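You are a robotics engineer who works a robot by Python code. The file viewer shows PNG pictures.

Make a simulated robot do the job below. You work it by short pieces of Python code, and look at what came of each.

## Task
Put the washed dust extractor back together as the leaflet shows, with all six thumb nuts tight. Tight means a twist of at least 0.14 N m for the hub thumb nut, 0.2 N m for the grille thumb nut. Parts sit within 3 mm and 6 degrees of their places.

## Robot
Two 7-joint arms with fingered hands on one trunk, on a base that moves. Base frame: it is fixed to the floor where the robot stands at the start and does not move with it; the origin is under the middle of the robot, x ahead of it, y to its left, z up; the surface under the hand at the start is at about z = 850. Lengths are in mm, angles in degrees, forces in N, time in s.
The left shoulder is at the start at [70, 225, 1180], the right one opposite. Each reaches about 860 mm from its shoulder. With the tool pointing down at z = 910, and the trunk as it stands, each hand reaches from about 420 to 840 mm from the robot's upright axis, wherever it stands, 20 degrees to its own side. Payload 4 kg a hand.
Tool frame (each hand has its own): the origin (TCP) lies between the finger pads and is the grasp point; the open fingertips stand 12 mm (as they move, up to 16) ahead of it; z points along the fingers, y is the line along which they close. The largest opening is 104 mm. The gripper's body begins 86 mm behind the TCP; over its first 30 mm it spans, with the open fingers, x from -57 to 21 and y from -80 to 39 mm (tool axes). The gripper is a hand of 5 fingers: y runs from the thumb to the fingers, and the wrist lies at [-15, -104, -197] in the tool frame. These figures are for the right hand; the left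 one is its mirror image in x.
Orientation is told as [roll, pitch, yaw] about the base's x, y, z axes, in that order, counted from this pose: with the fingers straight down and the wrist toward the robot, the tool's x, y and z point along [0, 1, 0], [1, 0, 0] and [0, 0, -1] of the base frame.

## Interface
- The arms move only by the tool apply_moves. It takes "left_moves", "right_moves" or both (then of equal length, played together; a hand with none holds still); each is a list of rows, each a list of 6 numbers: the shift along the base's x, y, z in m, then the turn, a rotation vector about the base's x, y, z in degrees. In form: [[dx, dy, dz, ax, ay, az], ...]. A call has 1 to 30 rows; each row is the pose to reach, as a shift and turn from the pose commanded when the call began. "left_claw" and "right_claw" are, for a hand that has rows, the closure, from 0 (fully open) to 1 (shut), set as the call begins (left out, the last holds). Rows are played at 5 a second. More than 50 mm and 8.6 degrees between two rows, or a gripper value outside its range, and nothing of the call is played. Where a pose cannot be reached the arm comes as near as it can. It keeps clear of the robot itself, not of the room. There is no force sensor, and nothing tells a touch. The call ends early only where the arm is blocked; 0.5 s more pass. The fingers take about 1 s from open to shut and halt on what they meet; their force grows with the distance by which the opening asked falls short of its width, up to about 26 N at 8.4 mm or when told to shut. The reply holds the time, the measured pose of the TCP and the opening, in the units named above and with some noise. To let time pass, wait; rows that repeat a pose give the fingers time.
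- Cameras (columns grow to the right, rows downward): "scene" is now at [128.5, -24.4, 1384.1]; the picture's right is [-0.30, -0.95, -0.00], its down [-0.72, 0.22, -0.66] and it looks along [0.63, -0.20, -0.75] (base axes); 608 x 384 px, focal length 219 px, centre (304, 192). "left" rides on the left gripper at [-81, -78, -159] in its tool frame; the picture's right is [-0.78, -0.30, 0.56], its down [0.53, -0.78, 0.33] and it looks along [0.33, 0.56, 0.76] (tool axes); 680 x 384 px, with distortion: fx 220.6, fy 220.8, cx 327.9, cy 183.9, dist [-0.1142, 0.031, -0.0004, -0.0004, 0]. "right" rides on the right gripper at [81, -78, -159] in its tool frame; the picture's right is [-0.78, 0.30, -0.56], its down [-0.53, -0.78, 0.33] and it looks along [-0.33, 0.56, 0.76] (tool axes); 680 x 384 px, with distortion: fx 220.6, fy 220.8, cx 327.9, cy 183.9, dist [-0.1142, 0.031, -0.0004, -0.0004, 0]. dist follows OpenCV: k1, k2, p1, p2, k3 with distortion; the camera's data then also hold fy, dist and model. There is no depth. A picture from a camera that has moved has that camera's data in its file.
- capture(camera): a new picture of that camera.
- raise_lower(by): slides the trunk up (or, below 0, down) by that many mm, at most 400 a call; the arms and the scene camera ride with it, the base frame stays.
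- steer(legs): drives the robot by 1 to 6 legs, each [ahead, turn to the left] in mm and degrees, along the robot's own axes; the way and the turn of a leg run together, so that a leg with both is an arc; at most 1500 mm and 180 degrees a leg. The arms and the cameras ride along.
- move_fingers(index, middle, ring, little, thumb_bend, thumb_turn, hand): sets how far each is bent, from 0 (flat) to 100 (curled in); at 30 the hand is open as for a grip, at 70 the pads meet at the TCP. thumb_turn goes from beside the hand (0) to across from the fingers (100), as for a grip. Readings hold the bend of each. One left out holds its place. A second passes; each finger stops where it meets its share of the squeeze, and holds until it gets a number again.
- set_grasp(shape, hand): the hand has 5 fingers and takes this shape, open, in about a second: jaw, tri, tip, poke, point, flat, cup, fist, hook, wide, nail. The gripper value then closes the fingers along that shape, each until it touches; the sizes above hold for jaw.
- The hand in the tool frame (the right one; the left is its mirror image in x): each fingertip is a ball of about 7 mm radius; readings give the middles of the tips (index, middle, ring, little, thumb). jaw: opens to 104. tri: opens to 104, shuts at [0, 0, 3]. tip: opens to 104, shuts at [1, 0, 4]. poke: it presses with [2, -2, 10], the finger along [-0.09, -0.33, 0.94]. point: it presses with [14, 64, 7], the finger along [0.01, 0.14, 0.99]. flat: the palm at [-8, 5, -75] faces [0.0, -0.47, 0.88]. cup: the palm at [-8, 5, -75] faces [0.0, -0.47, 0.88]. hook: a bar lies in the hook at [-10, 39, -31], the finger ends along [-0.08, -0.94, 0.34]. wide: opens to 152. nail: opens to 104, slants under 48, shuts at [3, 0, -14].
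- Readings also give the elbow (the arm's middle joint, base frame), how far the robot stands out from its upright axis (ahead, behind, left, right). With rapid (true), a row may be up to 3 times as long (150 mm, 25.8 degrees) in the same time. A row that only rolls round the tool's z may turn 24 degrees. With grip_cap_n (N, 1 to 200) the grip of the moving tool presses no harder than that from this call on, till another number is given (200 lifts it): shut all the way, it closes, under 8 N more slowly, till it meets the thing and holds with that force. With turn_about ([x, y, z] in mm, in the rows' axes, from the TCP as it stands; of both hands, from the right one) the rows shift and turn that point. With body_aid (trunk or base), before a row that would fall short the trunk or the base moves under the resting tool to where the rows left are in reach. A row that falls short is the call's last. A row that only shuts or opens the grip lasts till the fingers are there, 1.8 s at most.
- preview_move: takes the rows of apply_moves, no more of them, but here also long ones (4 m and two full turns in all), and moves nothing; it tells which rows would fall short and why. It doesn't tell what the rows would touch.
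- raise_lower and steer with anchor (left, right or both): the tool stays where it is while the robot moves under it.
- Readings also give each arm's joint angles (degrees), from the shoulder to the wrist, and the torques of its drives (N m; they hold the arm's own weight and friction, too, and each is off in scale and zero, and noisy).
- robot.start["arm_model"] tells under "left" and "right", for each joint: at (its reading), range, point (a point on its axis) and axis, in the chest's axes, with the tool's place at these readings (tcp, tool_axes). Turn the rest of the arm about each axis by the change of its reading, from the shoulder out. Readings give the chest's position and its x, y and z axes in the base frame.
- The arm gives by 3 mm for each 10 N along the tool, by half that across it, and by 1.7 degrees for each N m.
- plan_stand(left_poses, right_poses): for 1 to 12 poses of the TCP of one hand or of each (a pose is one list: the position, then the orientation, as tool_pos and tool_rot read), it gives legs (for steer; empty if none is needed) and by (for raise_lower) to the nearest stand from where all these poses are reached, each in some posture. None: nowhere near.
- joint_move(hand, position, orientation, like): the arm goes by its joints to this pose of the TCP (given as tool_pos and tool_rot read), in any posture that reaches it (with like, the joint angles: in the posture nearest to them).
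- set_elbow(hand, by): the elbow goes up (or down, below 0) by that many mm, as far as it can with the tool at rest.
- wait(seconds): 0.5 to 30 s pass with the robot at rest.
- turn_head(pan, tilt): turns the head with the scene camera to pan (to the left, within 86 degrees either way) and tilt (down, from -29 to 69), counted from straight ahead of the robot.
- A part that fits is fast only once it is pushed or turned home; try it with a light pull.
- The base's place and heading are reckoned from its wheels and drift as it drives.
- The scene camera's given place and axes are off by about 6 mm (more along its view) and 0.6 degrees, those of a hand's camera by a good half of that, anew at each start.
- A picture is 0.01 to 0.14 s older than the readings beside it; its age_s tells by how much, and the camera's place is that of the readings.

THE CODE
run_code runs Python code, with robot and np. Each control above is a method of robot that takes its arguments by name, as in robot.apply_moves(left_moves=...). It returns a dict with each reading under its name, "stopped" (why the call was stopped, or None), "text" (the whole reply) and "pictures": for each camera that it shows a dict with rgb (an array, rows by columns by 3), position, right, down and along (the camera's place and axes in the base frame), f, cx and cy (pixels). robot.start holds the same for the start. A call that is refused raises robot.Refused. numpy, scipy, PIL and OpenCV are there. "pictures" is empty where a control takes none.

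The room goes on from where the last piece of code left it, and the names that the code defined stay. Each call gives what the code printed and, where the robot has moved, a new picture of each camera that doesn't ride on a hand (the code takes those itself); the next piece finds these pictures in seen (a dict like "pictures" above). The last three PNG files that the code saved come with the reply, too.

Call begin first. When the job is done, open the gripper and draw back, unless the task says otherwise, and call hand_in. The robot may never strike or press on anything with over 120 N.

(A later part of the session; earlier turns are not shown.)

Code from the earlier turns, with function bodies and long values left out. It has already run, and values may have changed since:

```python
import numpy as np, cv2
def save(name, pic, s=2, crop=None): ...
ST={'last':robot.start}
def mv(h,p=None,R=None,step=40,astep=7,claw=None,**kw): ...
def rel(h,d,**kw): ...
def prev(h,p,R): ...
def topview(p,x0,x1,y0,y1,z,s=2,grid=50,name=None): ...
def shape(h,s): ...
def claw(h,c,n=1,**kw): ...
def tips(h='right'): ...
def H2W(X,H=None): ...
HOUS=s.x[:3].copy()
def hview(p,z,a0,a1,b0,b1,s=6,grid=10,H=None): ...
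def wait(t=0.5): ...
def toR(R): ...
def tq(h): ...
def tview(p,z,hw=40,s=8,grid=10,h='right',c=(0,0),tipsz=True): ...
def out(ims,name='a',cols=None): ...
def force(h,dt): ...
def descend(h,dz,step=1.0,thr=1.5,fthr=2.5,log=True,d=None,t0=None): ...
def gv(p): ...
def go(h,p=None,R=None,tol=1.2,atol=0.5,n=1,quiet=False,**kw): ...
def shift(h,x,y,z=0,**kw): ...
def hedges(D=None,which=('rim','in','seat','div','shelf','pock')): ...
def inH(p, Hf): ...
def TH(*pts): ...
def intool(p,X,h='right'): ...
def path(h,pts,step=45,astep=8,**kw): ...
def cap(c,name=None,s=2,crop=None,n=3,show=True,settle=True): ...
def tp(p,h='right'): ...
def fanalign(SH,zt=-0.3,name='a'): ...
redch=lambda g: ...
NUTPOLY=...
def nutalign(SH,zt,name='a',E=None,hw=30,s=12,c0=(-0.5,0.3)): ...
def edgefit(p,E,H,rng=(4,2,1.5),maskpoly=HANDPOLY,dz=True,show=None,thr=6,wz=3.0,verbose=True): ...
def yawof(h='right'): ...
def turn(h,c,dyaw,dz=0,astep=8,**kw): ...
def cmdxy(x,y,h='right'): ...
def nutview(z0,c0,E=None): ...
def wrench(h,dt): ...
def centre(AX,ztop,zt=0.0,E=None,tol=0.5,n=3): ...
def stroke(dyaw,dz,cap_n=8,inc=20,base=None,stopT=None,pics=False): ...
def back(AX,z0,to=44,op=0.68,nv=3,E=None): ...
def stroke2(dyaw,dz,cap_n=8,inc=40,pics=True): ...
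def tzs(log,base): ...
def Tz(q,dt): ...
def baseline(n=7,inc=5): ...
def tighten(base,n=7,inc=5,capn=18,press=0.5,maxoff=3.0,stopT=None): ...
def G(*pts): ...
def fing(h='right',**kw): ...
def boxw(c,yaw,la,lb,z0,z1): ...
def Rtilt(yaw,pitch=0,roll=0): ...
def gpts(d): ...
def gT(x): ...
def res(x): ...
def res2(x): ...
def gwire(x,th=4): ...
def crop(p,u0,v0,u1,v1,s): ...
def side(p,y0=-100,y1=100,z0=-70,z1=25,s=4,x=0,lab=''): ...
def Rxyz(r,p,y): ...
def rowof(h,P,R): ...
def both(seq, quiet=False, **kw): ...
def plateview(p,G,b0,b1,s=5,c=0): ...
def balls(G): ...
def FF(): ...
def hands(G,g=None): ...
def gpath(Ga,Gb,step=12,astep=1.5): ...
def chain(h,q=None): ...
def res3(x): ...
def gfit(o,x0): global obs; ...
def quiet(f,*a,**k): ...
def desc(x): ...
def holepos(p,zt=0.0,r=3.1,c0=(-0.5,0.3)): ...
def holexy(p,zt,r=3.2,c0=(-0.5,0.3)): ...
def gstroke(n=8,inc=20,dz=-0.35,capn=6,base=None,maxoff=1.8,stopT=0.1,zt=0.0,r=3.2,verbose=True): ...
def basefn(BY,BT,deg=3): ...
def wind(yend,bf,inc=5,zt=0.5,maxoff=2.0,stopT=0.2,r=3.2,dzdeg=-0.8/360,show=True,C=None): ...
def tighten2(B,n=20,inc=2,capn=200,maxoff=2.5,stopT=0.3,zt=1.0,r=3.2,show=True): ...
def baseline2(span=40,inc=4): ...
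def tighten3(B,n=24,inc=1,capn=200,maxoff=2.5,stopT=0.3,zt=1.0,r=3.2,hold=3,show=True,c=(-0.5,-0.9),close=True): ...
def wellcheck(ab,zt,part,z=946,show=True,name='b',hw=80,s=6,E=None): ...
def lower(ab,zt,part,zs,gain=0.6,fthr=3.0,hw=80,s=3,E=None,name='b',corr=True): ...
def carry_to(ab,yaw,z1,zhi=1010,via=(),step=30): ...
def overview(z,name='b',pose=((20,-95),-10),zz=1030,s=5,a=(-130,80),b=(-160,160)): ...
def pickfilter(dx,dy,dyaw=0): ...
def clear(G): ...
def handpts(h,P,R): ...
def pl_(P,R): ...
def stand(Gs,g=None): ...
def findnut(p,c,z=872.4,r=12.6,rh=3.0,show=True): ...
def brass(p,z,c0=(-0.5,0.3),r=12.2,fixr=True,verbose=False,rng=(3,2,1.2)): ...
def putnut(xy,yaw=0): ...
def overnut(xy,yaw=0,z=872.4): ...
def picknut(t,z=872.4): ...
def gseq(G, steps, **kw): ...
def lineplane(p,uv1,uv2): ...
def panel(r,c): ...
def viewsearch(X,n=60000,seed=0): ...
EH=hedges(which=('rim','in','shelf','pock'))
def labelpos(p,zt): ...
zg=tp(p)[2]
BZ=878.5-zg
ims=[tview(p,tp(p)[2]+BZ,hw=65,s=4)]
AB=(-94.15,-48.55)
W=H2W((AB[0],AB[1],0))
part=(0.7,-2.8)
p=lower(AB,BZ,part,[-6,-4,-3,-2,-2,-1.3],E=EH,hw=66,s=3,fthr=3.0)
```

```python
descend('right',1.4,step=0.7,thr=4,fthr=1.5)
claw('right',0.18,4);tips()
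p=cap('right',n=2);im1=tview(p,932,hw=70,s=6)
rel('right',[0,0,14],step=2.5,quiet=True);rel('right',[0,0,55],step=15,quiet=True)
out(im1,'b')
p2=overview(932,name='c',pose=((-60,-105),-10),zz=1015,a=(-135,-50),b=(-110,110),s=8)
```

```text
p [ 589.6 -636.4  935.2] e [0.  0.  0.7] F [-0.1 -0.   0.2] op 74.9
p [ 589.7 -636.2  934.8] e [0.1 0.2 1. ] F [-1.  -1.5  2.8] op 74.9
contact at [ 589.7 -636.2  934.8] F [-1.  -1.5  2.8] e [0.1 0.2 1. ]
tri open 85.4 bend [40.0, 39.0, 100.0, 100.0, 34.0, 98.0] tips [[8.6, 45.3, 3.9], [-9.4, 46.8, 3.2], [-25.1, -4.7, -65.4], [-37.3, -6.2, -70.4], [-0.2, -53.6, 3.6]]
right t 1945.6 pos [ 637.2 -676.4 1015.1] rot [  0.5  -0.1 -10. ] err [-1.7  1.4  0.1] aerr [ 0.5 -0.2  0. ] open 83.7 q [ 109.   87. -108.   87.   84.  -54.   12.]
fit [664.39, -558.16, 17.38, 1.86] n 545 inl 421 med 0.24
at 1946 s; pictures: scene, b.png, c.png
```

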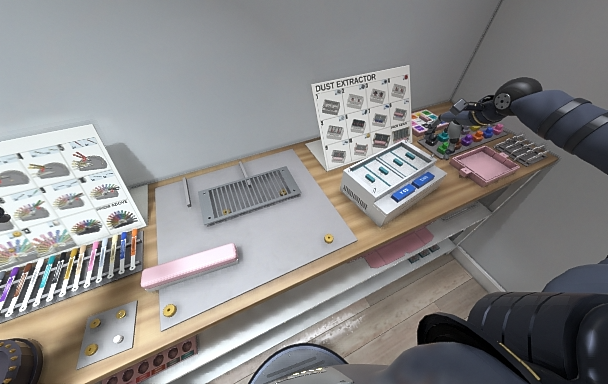

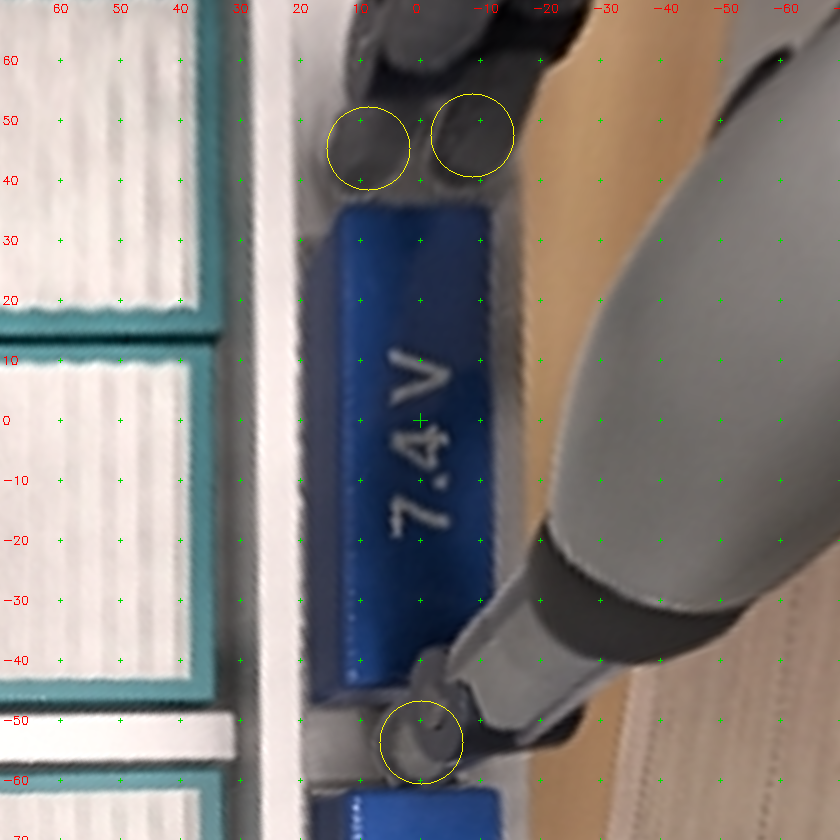

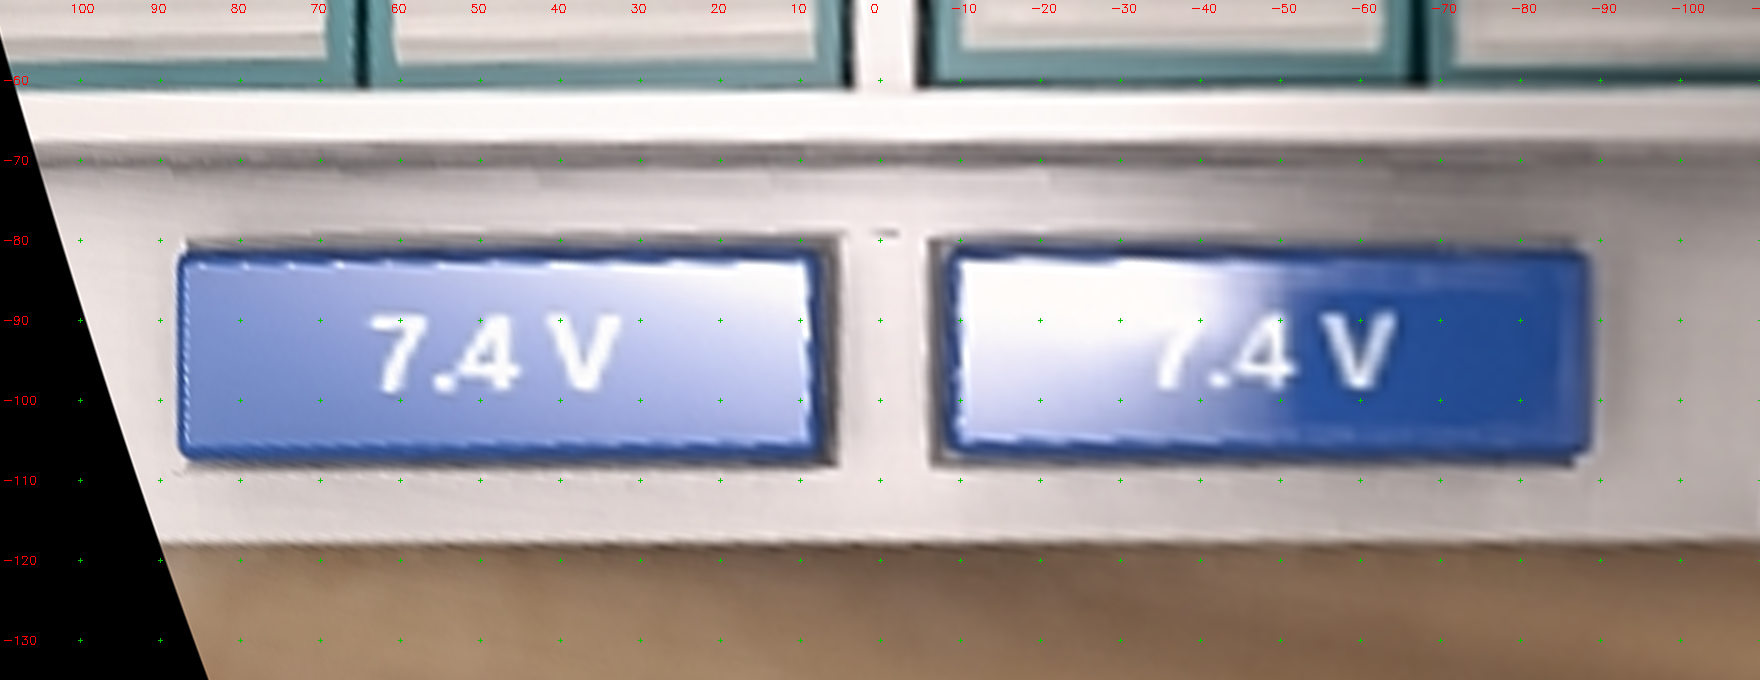

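```python
path('right',[([590,-450,1030],[0,0,0]),([580,-150,990],[0,0,0])],step=35,astep=6)
shape('right','jaw');claw('right',0.4,3);tips()
pa=cap('right','r')
for P in ([533,69,940],[533,69,893]): prev('right',P,Rtilt(1.5))
mv('right',[590,-20,985],quiet=True)
pb=cap('right','r2')
out([topview(pa,480,590,-70,210,902,s=6,grid=10),topview(pb,480,590,-70,210,902,s=6,grid=10)],'a',cols=1)
```

```text
right t 1950.5 pos [ 580.  -148.5  990.1] rot [0.3 0.1 0.1] err [0.  1.5 0.1] aerr [0.3 0.1 0.1] open 83.7 q [ 101.   28. -104.  124.   56.  -82.  101.]
jaw open 62.7 bend [46.0, 46.0, 46.0, 47.0, 46.0, 100.0] tips [[5.5, 37.5, 4.3], [-11.1, 38.4, 4.1], [-26.7, 38.4, -0.4], [-41.6, 37.5, -11.1], [-0.1, -39.4, 3.5]]
every row is in reach
right fingertips at the last pose, as now bent (base frame): [[570.0, 77.0, 936.0], [571.0, 60.0, 936.0], [572.0, 44.0, 940.0], [570.0, 29.0, 951.0], [493.0, 69.0, 937.0]]
every row is in reach
right fingertips at the last pose, as now bent (base frame): [[570.0, 77.0, 889.0], [571.0, 60.0, 889.0], [572.0, 44.0, 893.0], [570.0, 29.0, 904.0], [493.0, 69.0, 890.0]]
at 1955 s; pictures: scene, r.png, r2.png, a.png
```

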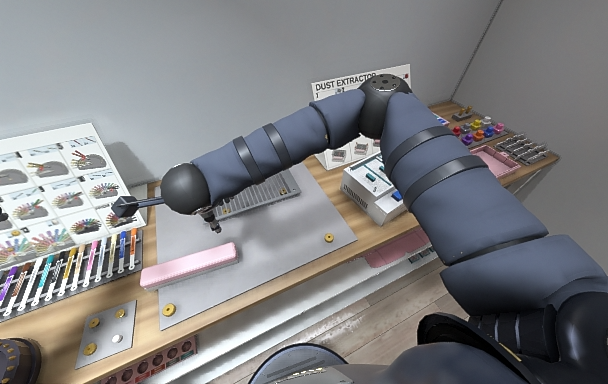

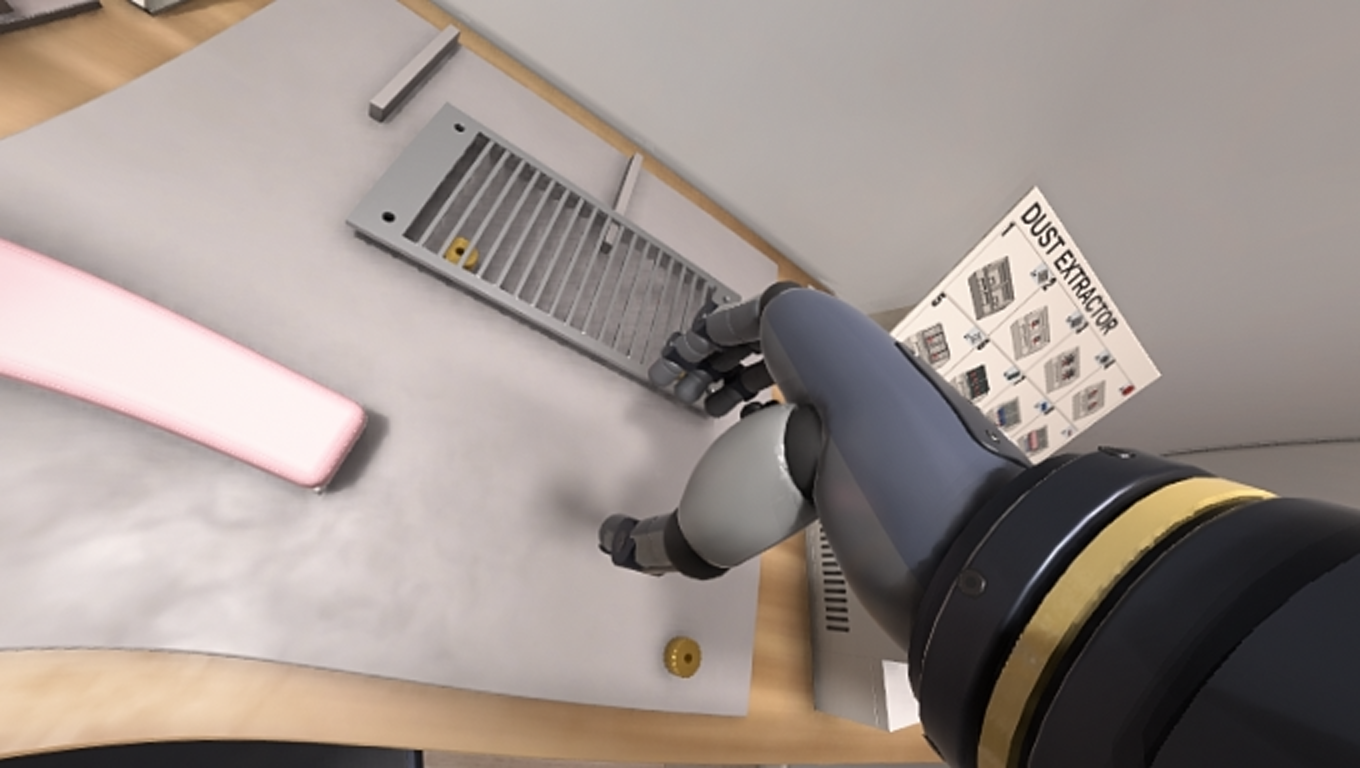

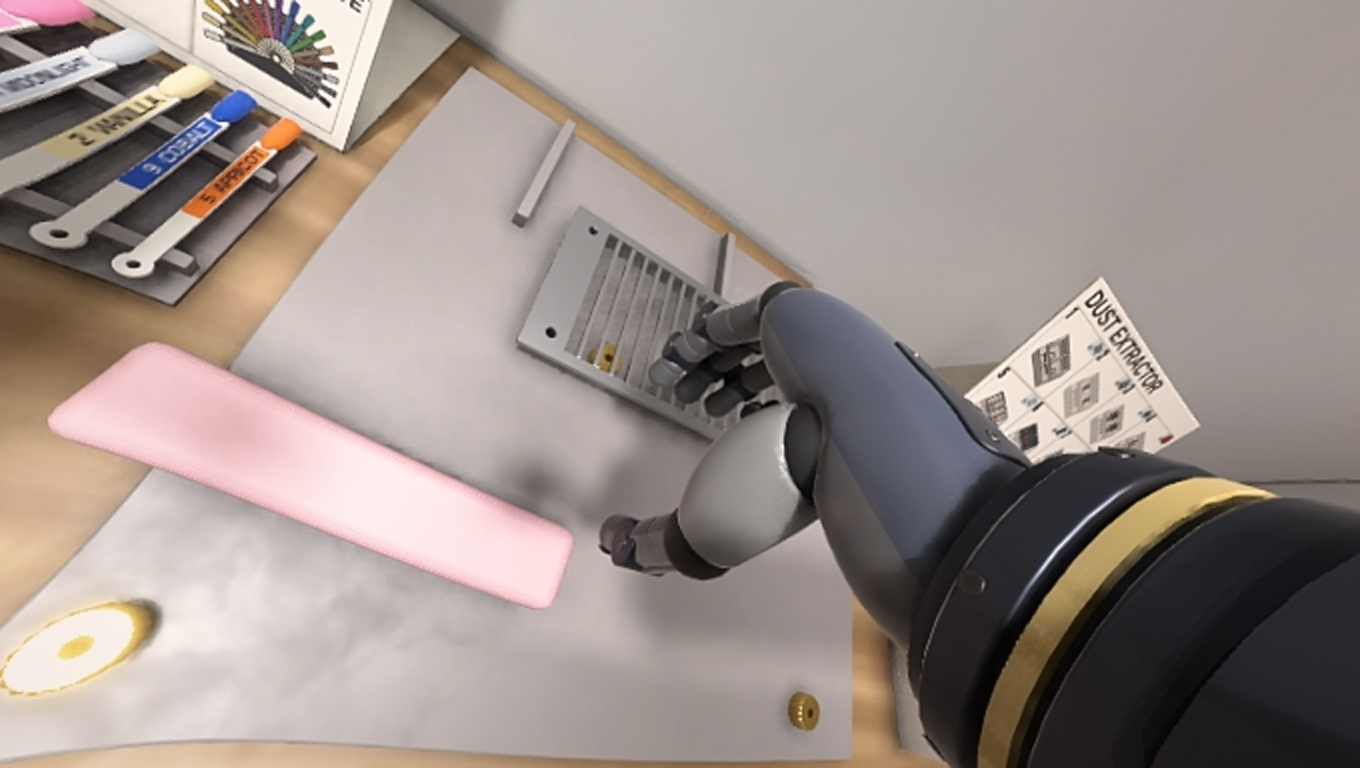

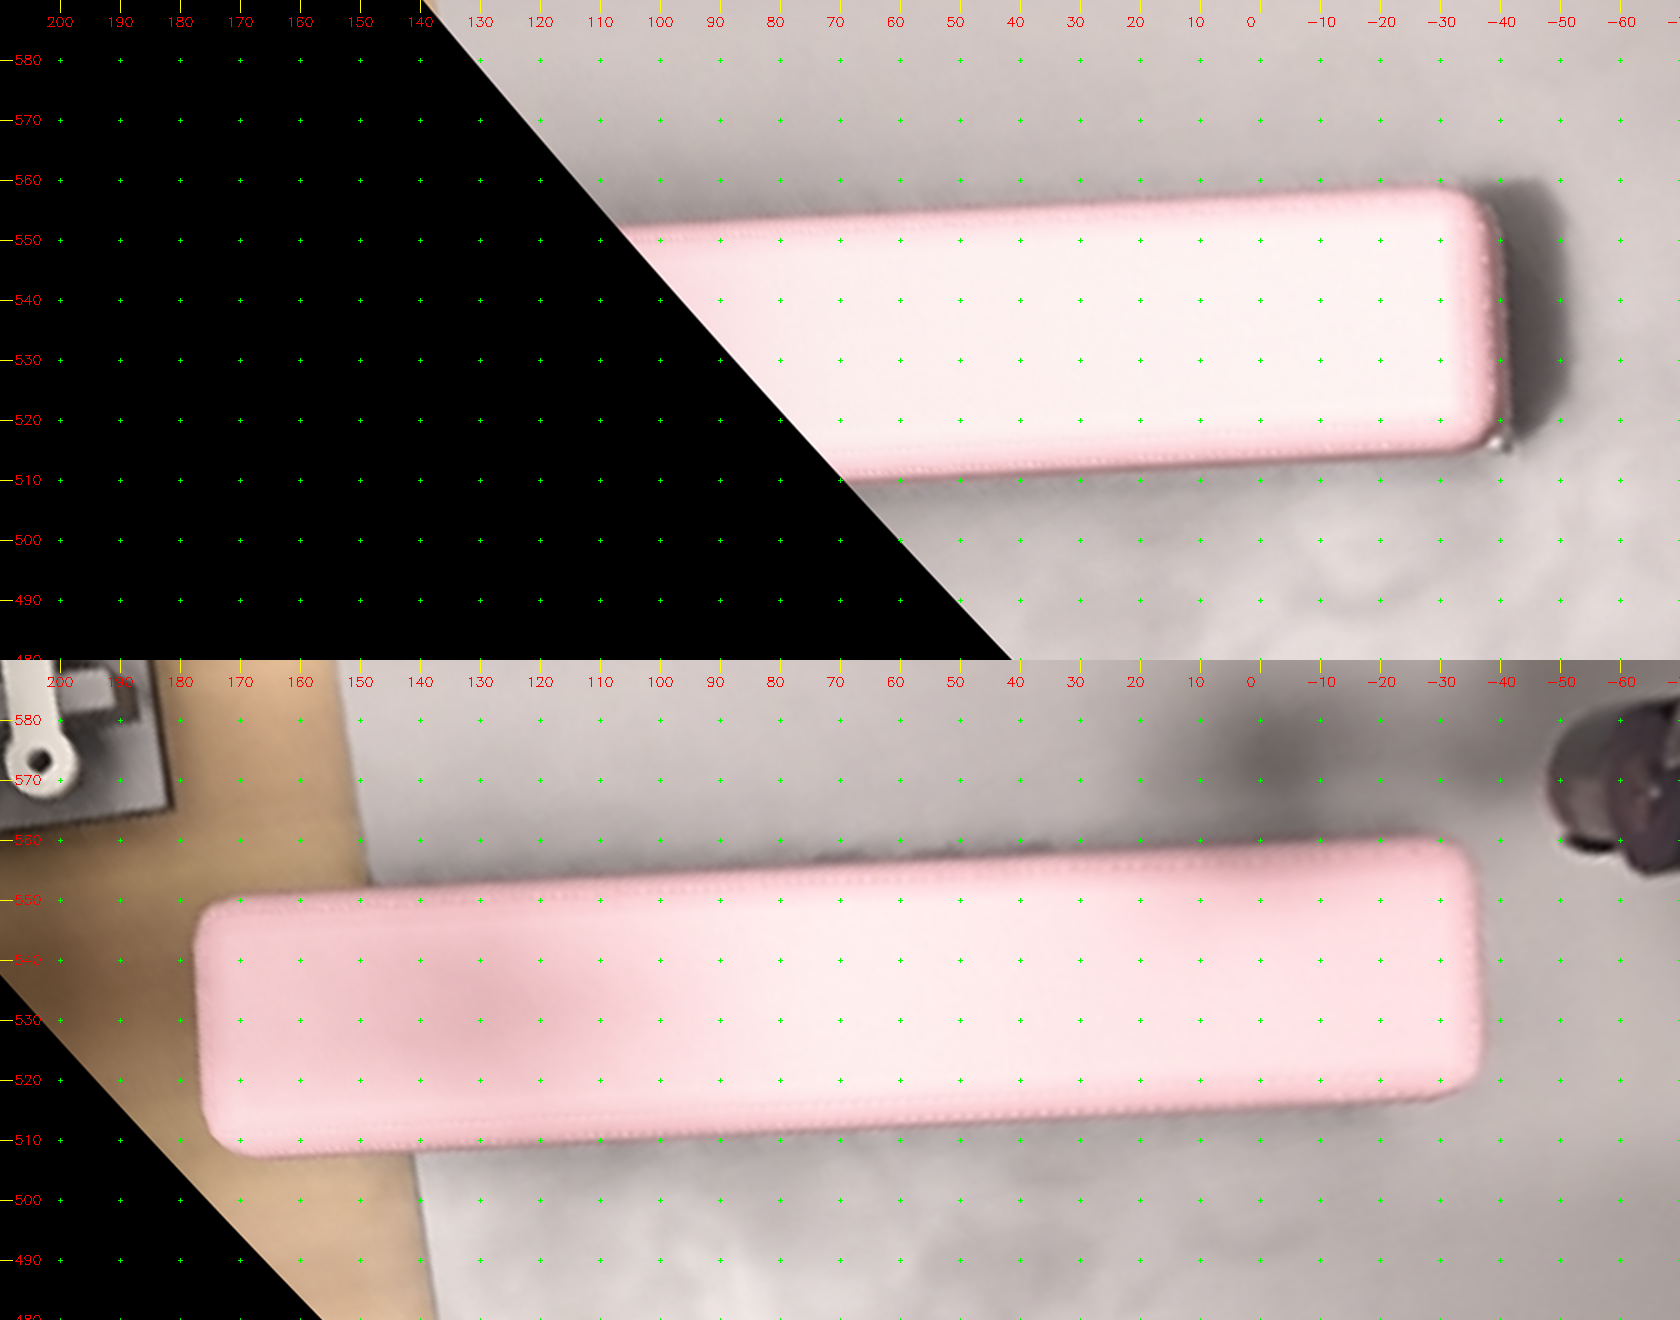

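```python
shape('right','tri');claw('right',0.36,3)
mv('right',[534.3,70.3,950],Rtilt(2.9),step=25,quiet=True)
go('right',[534.3,70.3,920],Rtilt(2.9),step=10)
p=cap('right','r');out([tview(p,896,hw=125,s=6)[400:1100]],'a');tips()
```

```text
right t 1960.6 pos [534.1  70.9 920.4] rot [0.3 0.1 2.9] err [-0.2  0.6  0.4] aerr [ 0.3  0.1 -0. ] open 66.2 q [ 78. -10. -96.  97.  42. -96. 103.]
tri open 66.2 bend [45.0, 44.0, 95.0, 96.0, 45.0, 99.0] tips [[7.4, 39.6, 3.7], [-9.3, 40.1, 4.7], [-24.6, -7.3, -55.0], [-36.3, -7.9, -62.0], [0.1, -40.5, 2.5]]
at 1961 s; pictures: scene, r.png, a.png
```

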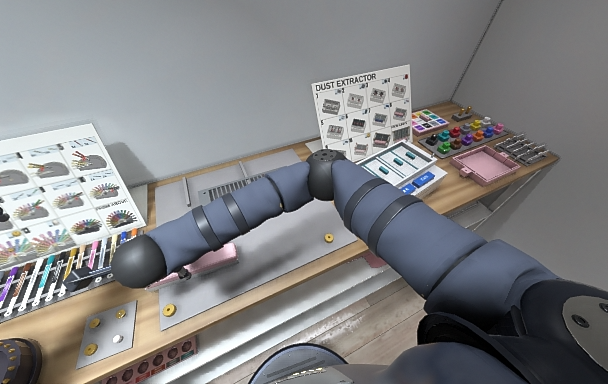

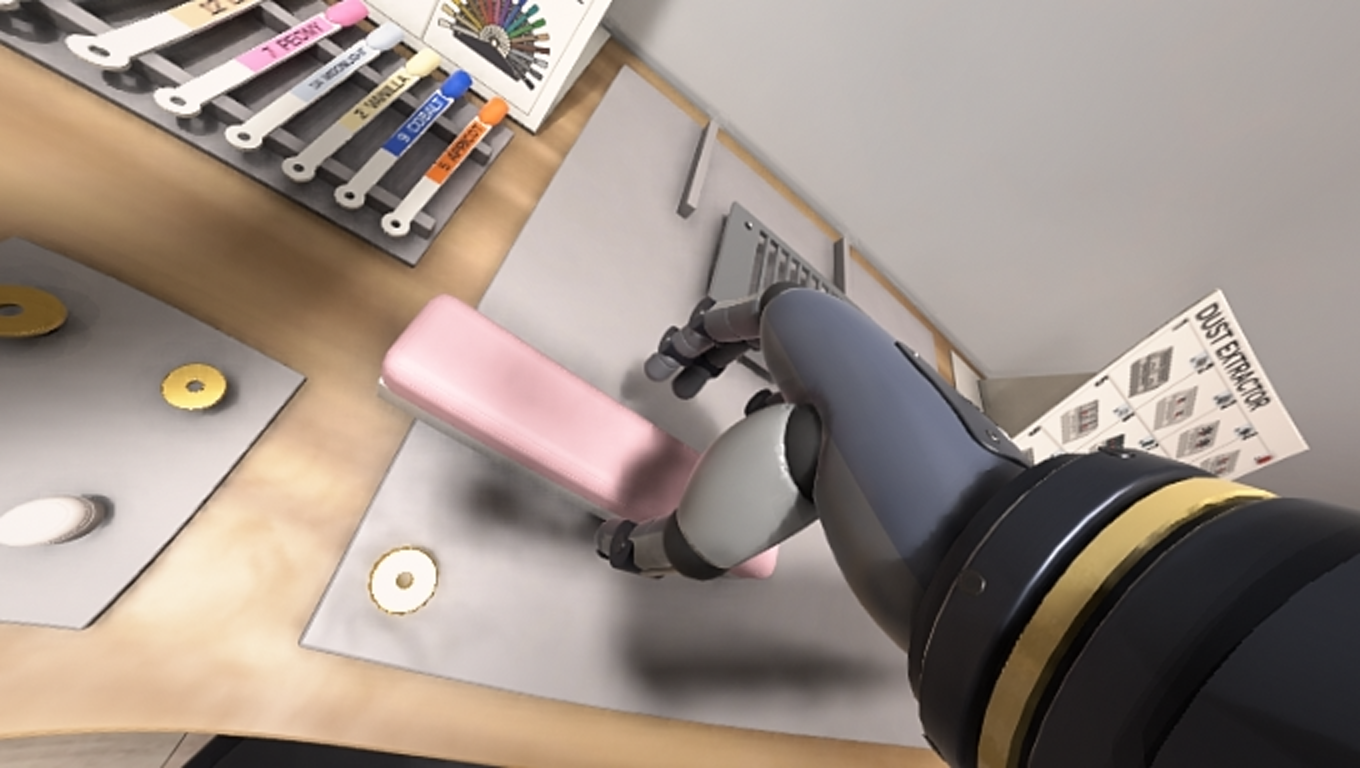

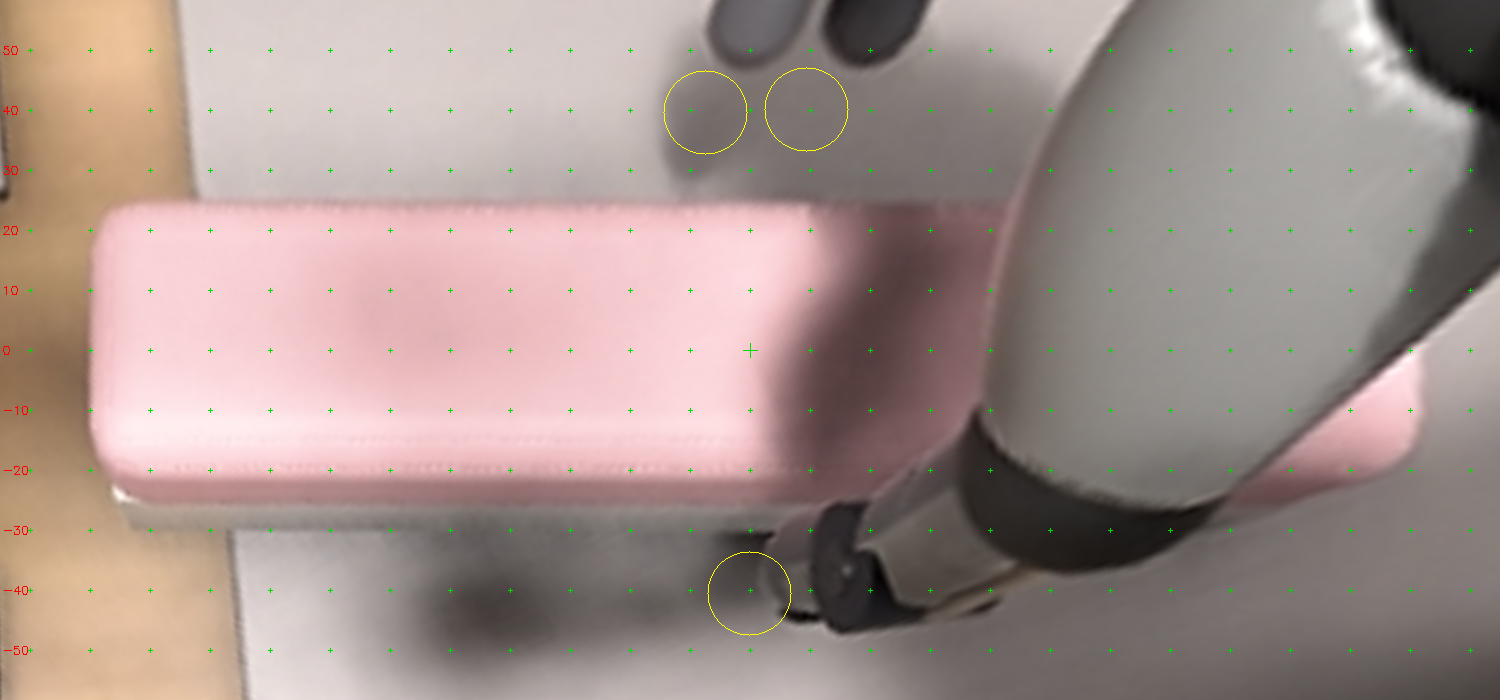

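```python
shift('right',0,1.5,893.6-tp(p)[2],step=6)
p=cap('right',n=2);zg=tp(p)[2];RZ=896-zg;print('grip z',zg,RZ)
ims=[tview(p,896,hw=125,s=4)[330:670]]
claw('right',1.0,6,grip_cap_n=12);tips()
p=cap('right',n=1,settle=False);ims.append(tview(p,tp(p)[2]+RZ,hw=125,s=4)[330:670])
T0r=tq('right')
rel('right',[0,0,8],step=2,quiet=True);print(force('right',tq('right')-T0r))
for i in range(4):
    p=cap('right',n=1);print(ST['last']['clock'],ST['last']['right_opening'],[ST['last']['right_fingertips'][k] for k in (0,1,4)]);wait(1.5)
    if i in (0,3): ims.append(tview(p,tp(p)[2]+RZ,hw=125,s=4)[330:670])
out(ims,'a',cols=2)
```

```text
right t 1962.6 pos [534.1  70.4 894.1] rot [0.3 0.1 2.9] err [-1.7  0.   0.9] aerr [ 0.3  0.1 -0. ] open 66.2 q [ 70.  -9. -93.  95.  34. -98.  98.]
grip z 893.7506624844582 2.2493375155418107
tri open 39.4 bend [55.0, 55.0, 100.0, 100.0, 55.0, 100.0] tips [[8.3, 26.3, 4.0], [-8.0, 26.3, 3.8], [-25.2, -6.5, -64.1], [-36.4, -6.1, -69.9], [-0.4, -29.8, 2.1]]
[ 0.1  0.2 -1. ]
1967.1 39.9 [[8.3, 26.3, 4.0], [-8.0, 26.3, 3.8], [-0.4, -29.8, 2.1]]
1969.1 39.9 [[8.3, 26.3, 4.0], [-8.0, 26.3, 3.8], [-0.4, -29.8, 2.1]]
1971.1 39.9 [[8.3, 26.3, 4.0], [-8.0, 26.3, 3.8], [-0.4, -29.8, 2.1]]
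1973.2 39.9 [[8.3, 26.3, 4.0], [-8.0, 26.3, 3.8], [-0.4, -29.8, 2.1]]
at 1975 s; pictures: scene, a.png
```

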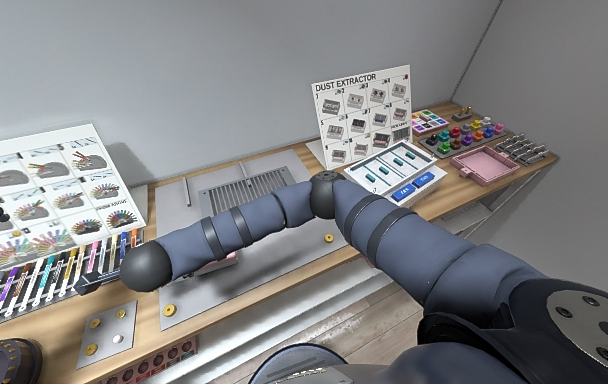

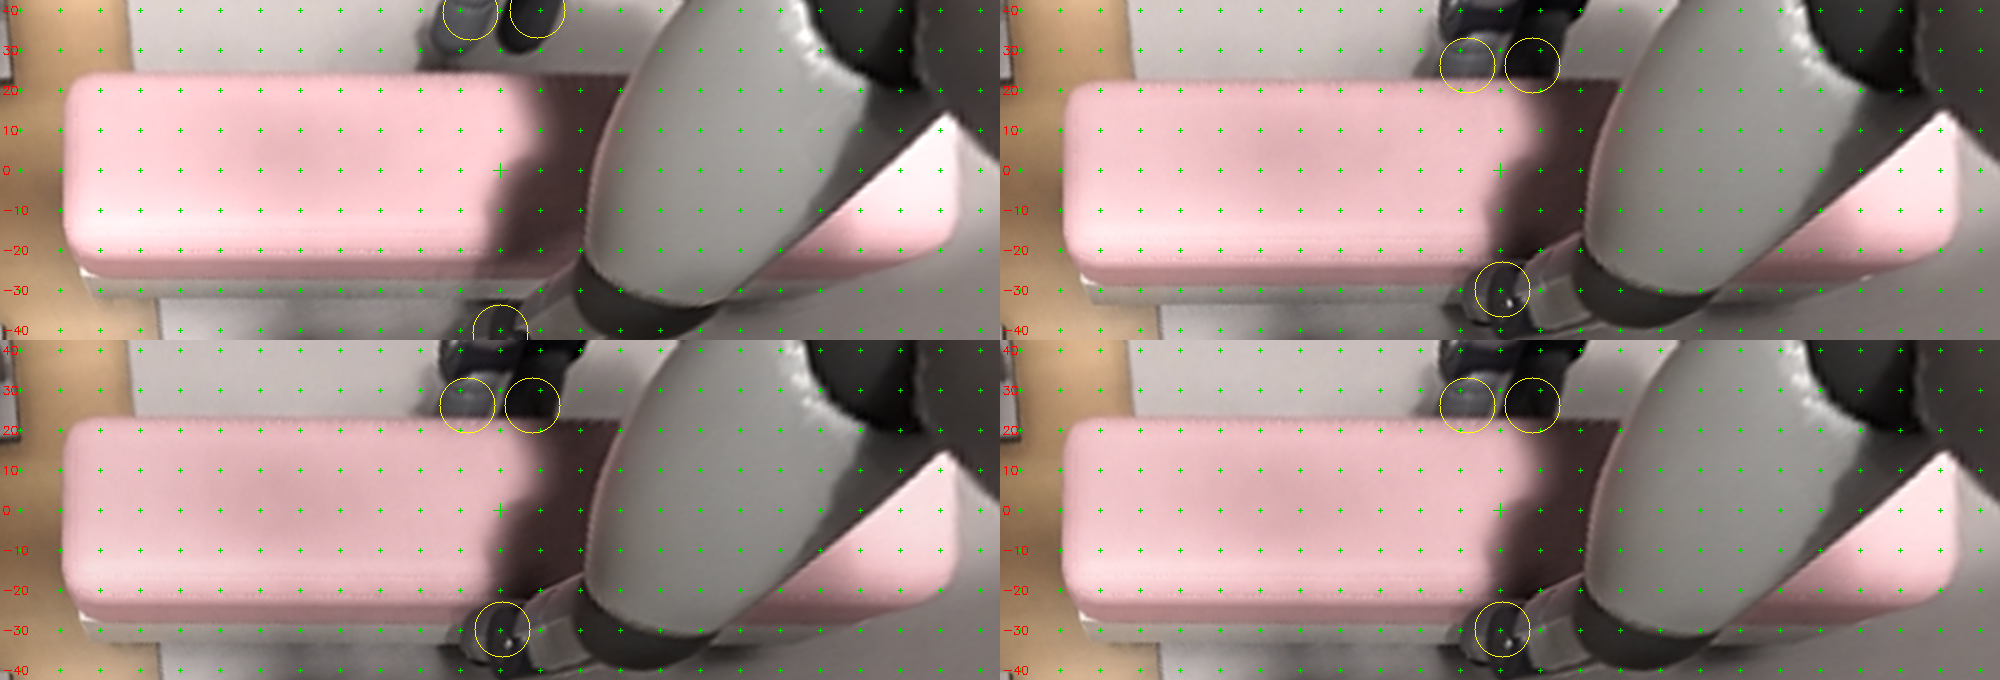

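```python
path('right',[([540,65,922],[0,0,2.9]),([590,-250,922],[0,0,17.6])],step=15,astep=2.5)
p=cap('right',n=1);ims=[tview(p,tp(p)[2]+RZ,hw=125,s=4)[330:670]];print(ST['last']['right_opening'])
AB=(-94.15,0);part=(-0.7,-0.3);W=H2W((AB[0],AB[1],0))
if 37<ST['last']['right_opening']<43:
    path('right',[([590,-250,1010],[0,0,17.6]),([W[0]-3,W[1]-1,1010],[0,0,17.6]),([W[0]-3,W[1]-1,990],[0,0,17.6])],step=14)
    d,p=wellcheck(AB,RZ,part,z=921.9,E=hedges(which=('rim','in')),show=False)
    ims.append(tview(p,tp(p)[2]+RZ,hw=125,s=4)[330:670]);save('r.png',p,2)
out(ims,'a',cols=2)
```

```text
right t 1979.8 pos [ 588.3 -248.9  922.8] rot [ 0.4  0.2 17.7] err [-1.7  1.1  0.8] aerr [0.3 0.3 0.1] open 39.9 q [ 74.  55. -89. 127.  43. -66.  63.]
39.9
right t 1988.0 pos [ 571.  -587.   990.2] rot [ 0.4  0.2 17.6] err [-0.6  2.   0.2] aerr [ 0.3  0.3 -0. ] open 40.5 q [ 75.  96. -79. 104.  99. -49. -13.]
fit [ 665.9 -557.7   17.5    1.5] target in tool [ -0.7   4.8 -68.1] d [0.  5.1] tcp z 990.0 yaw rel -0.01
at 1989 s; pictures: scene, r.png, a.png
```

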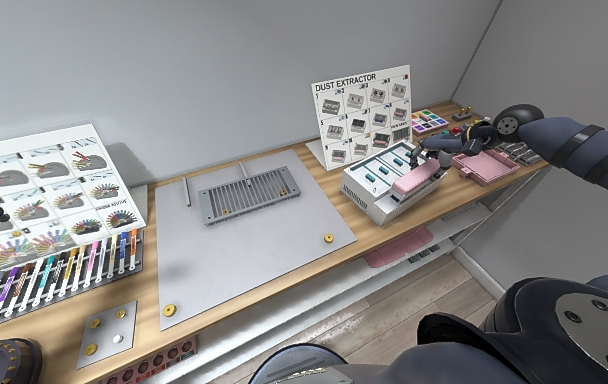

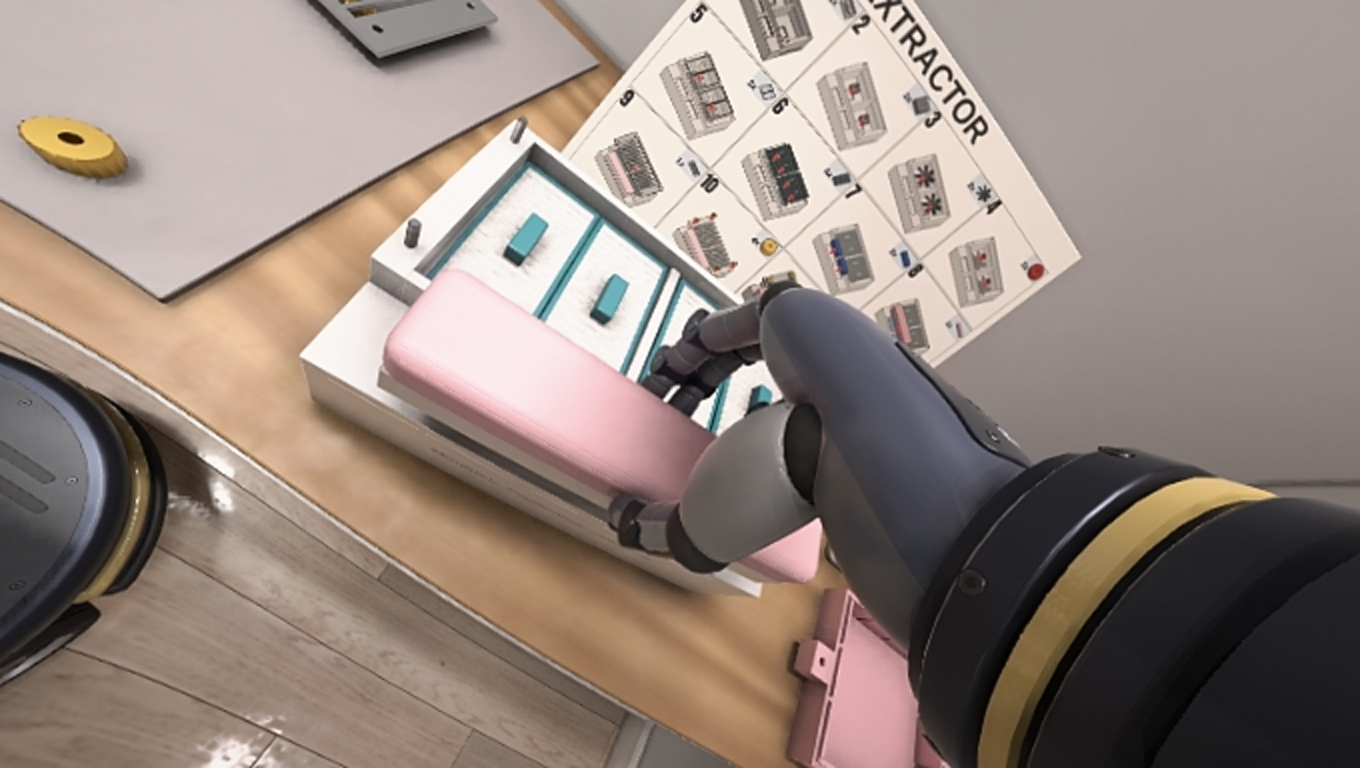

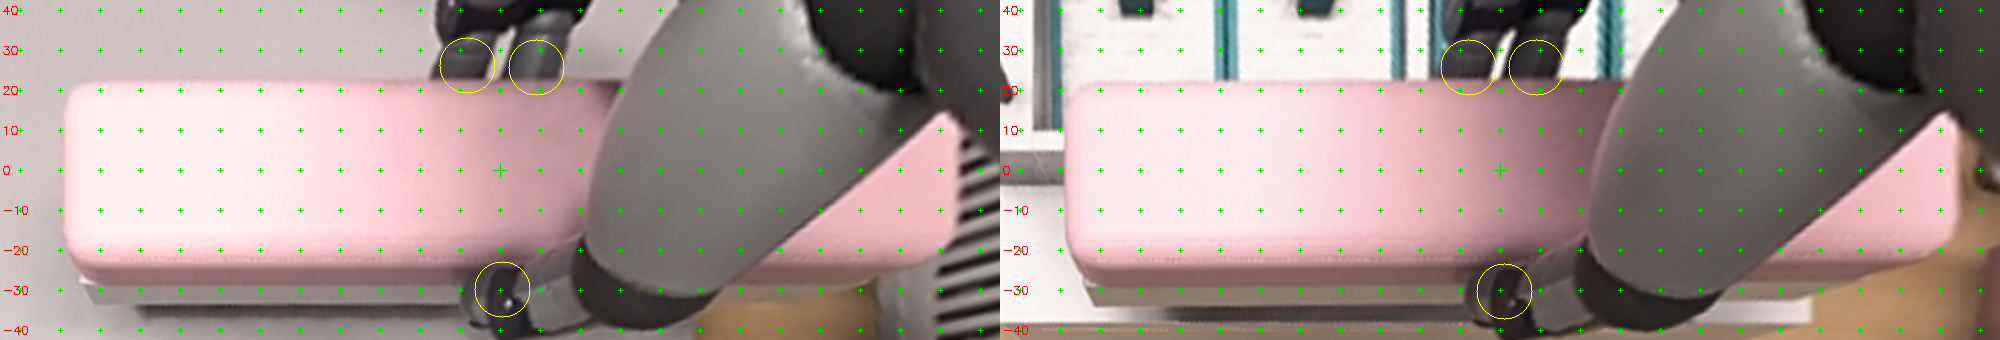

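```python
NUTPOLY0=NUTPOLY.copy()
RPOLY=np.array([(186,192),(190,170),(220,130),(236,131),(312,180),(330,150),(385,135),(470,165),(560,215),(680,240),(680,384),(450,384),(415,298),(370,294),(345,290),(300,272)])
NUTPOLY=RPOLY
ER=hedges(which=('rim','in','shelf'))
part=(-1.0,-0.5)
turn('right',cmdxy(*part),-0.3)
d,p=wellcheck(AB,RZ,part,z=921.9,E=ER,show=False)
shift('right',d[0],d[1]-1.0,-4)
d,p=wellcheck(AB,RZ,part,z=921.9,E=ER,show=False)
Hf=edgefit(p,ER,HOUS,maskpoly=RPOLY,show='e')
out([hview(p,946.2,-130,80,-160,160,s=5,H=Hf)],'b')
```

```text
fit [ 666.2 -557.6   17.5    1.4] target in tool [ -0.5   5.2 -68.2] d [0.5 5.7] tcp z 990.1 yaw rel 0.01
right t 1990.1 pos [ 574.9 -585.8  986.2] rot [ 0.4  0.1 17.5] err [-1.1  1.3  0.2] aerr [0.4 0.2 0.2] open 39.7 q [ 75.  96. -79. 104.  98. -49. -13.]
fit [ 666.4 -558.2   17.4    1.3] target in tool [ -0.8   0.9 -64.9] d [0.2 1.4] tcp z 986.8 yaw rel 0.02
fit [666.42, -558.24, 17.43, 1.29] n 260 inl 251 med 0.13
at 1991 s; pictures: scene, e.png, b.png
```

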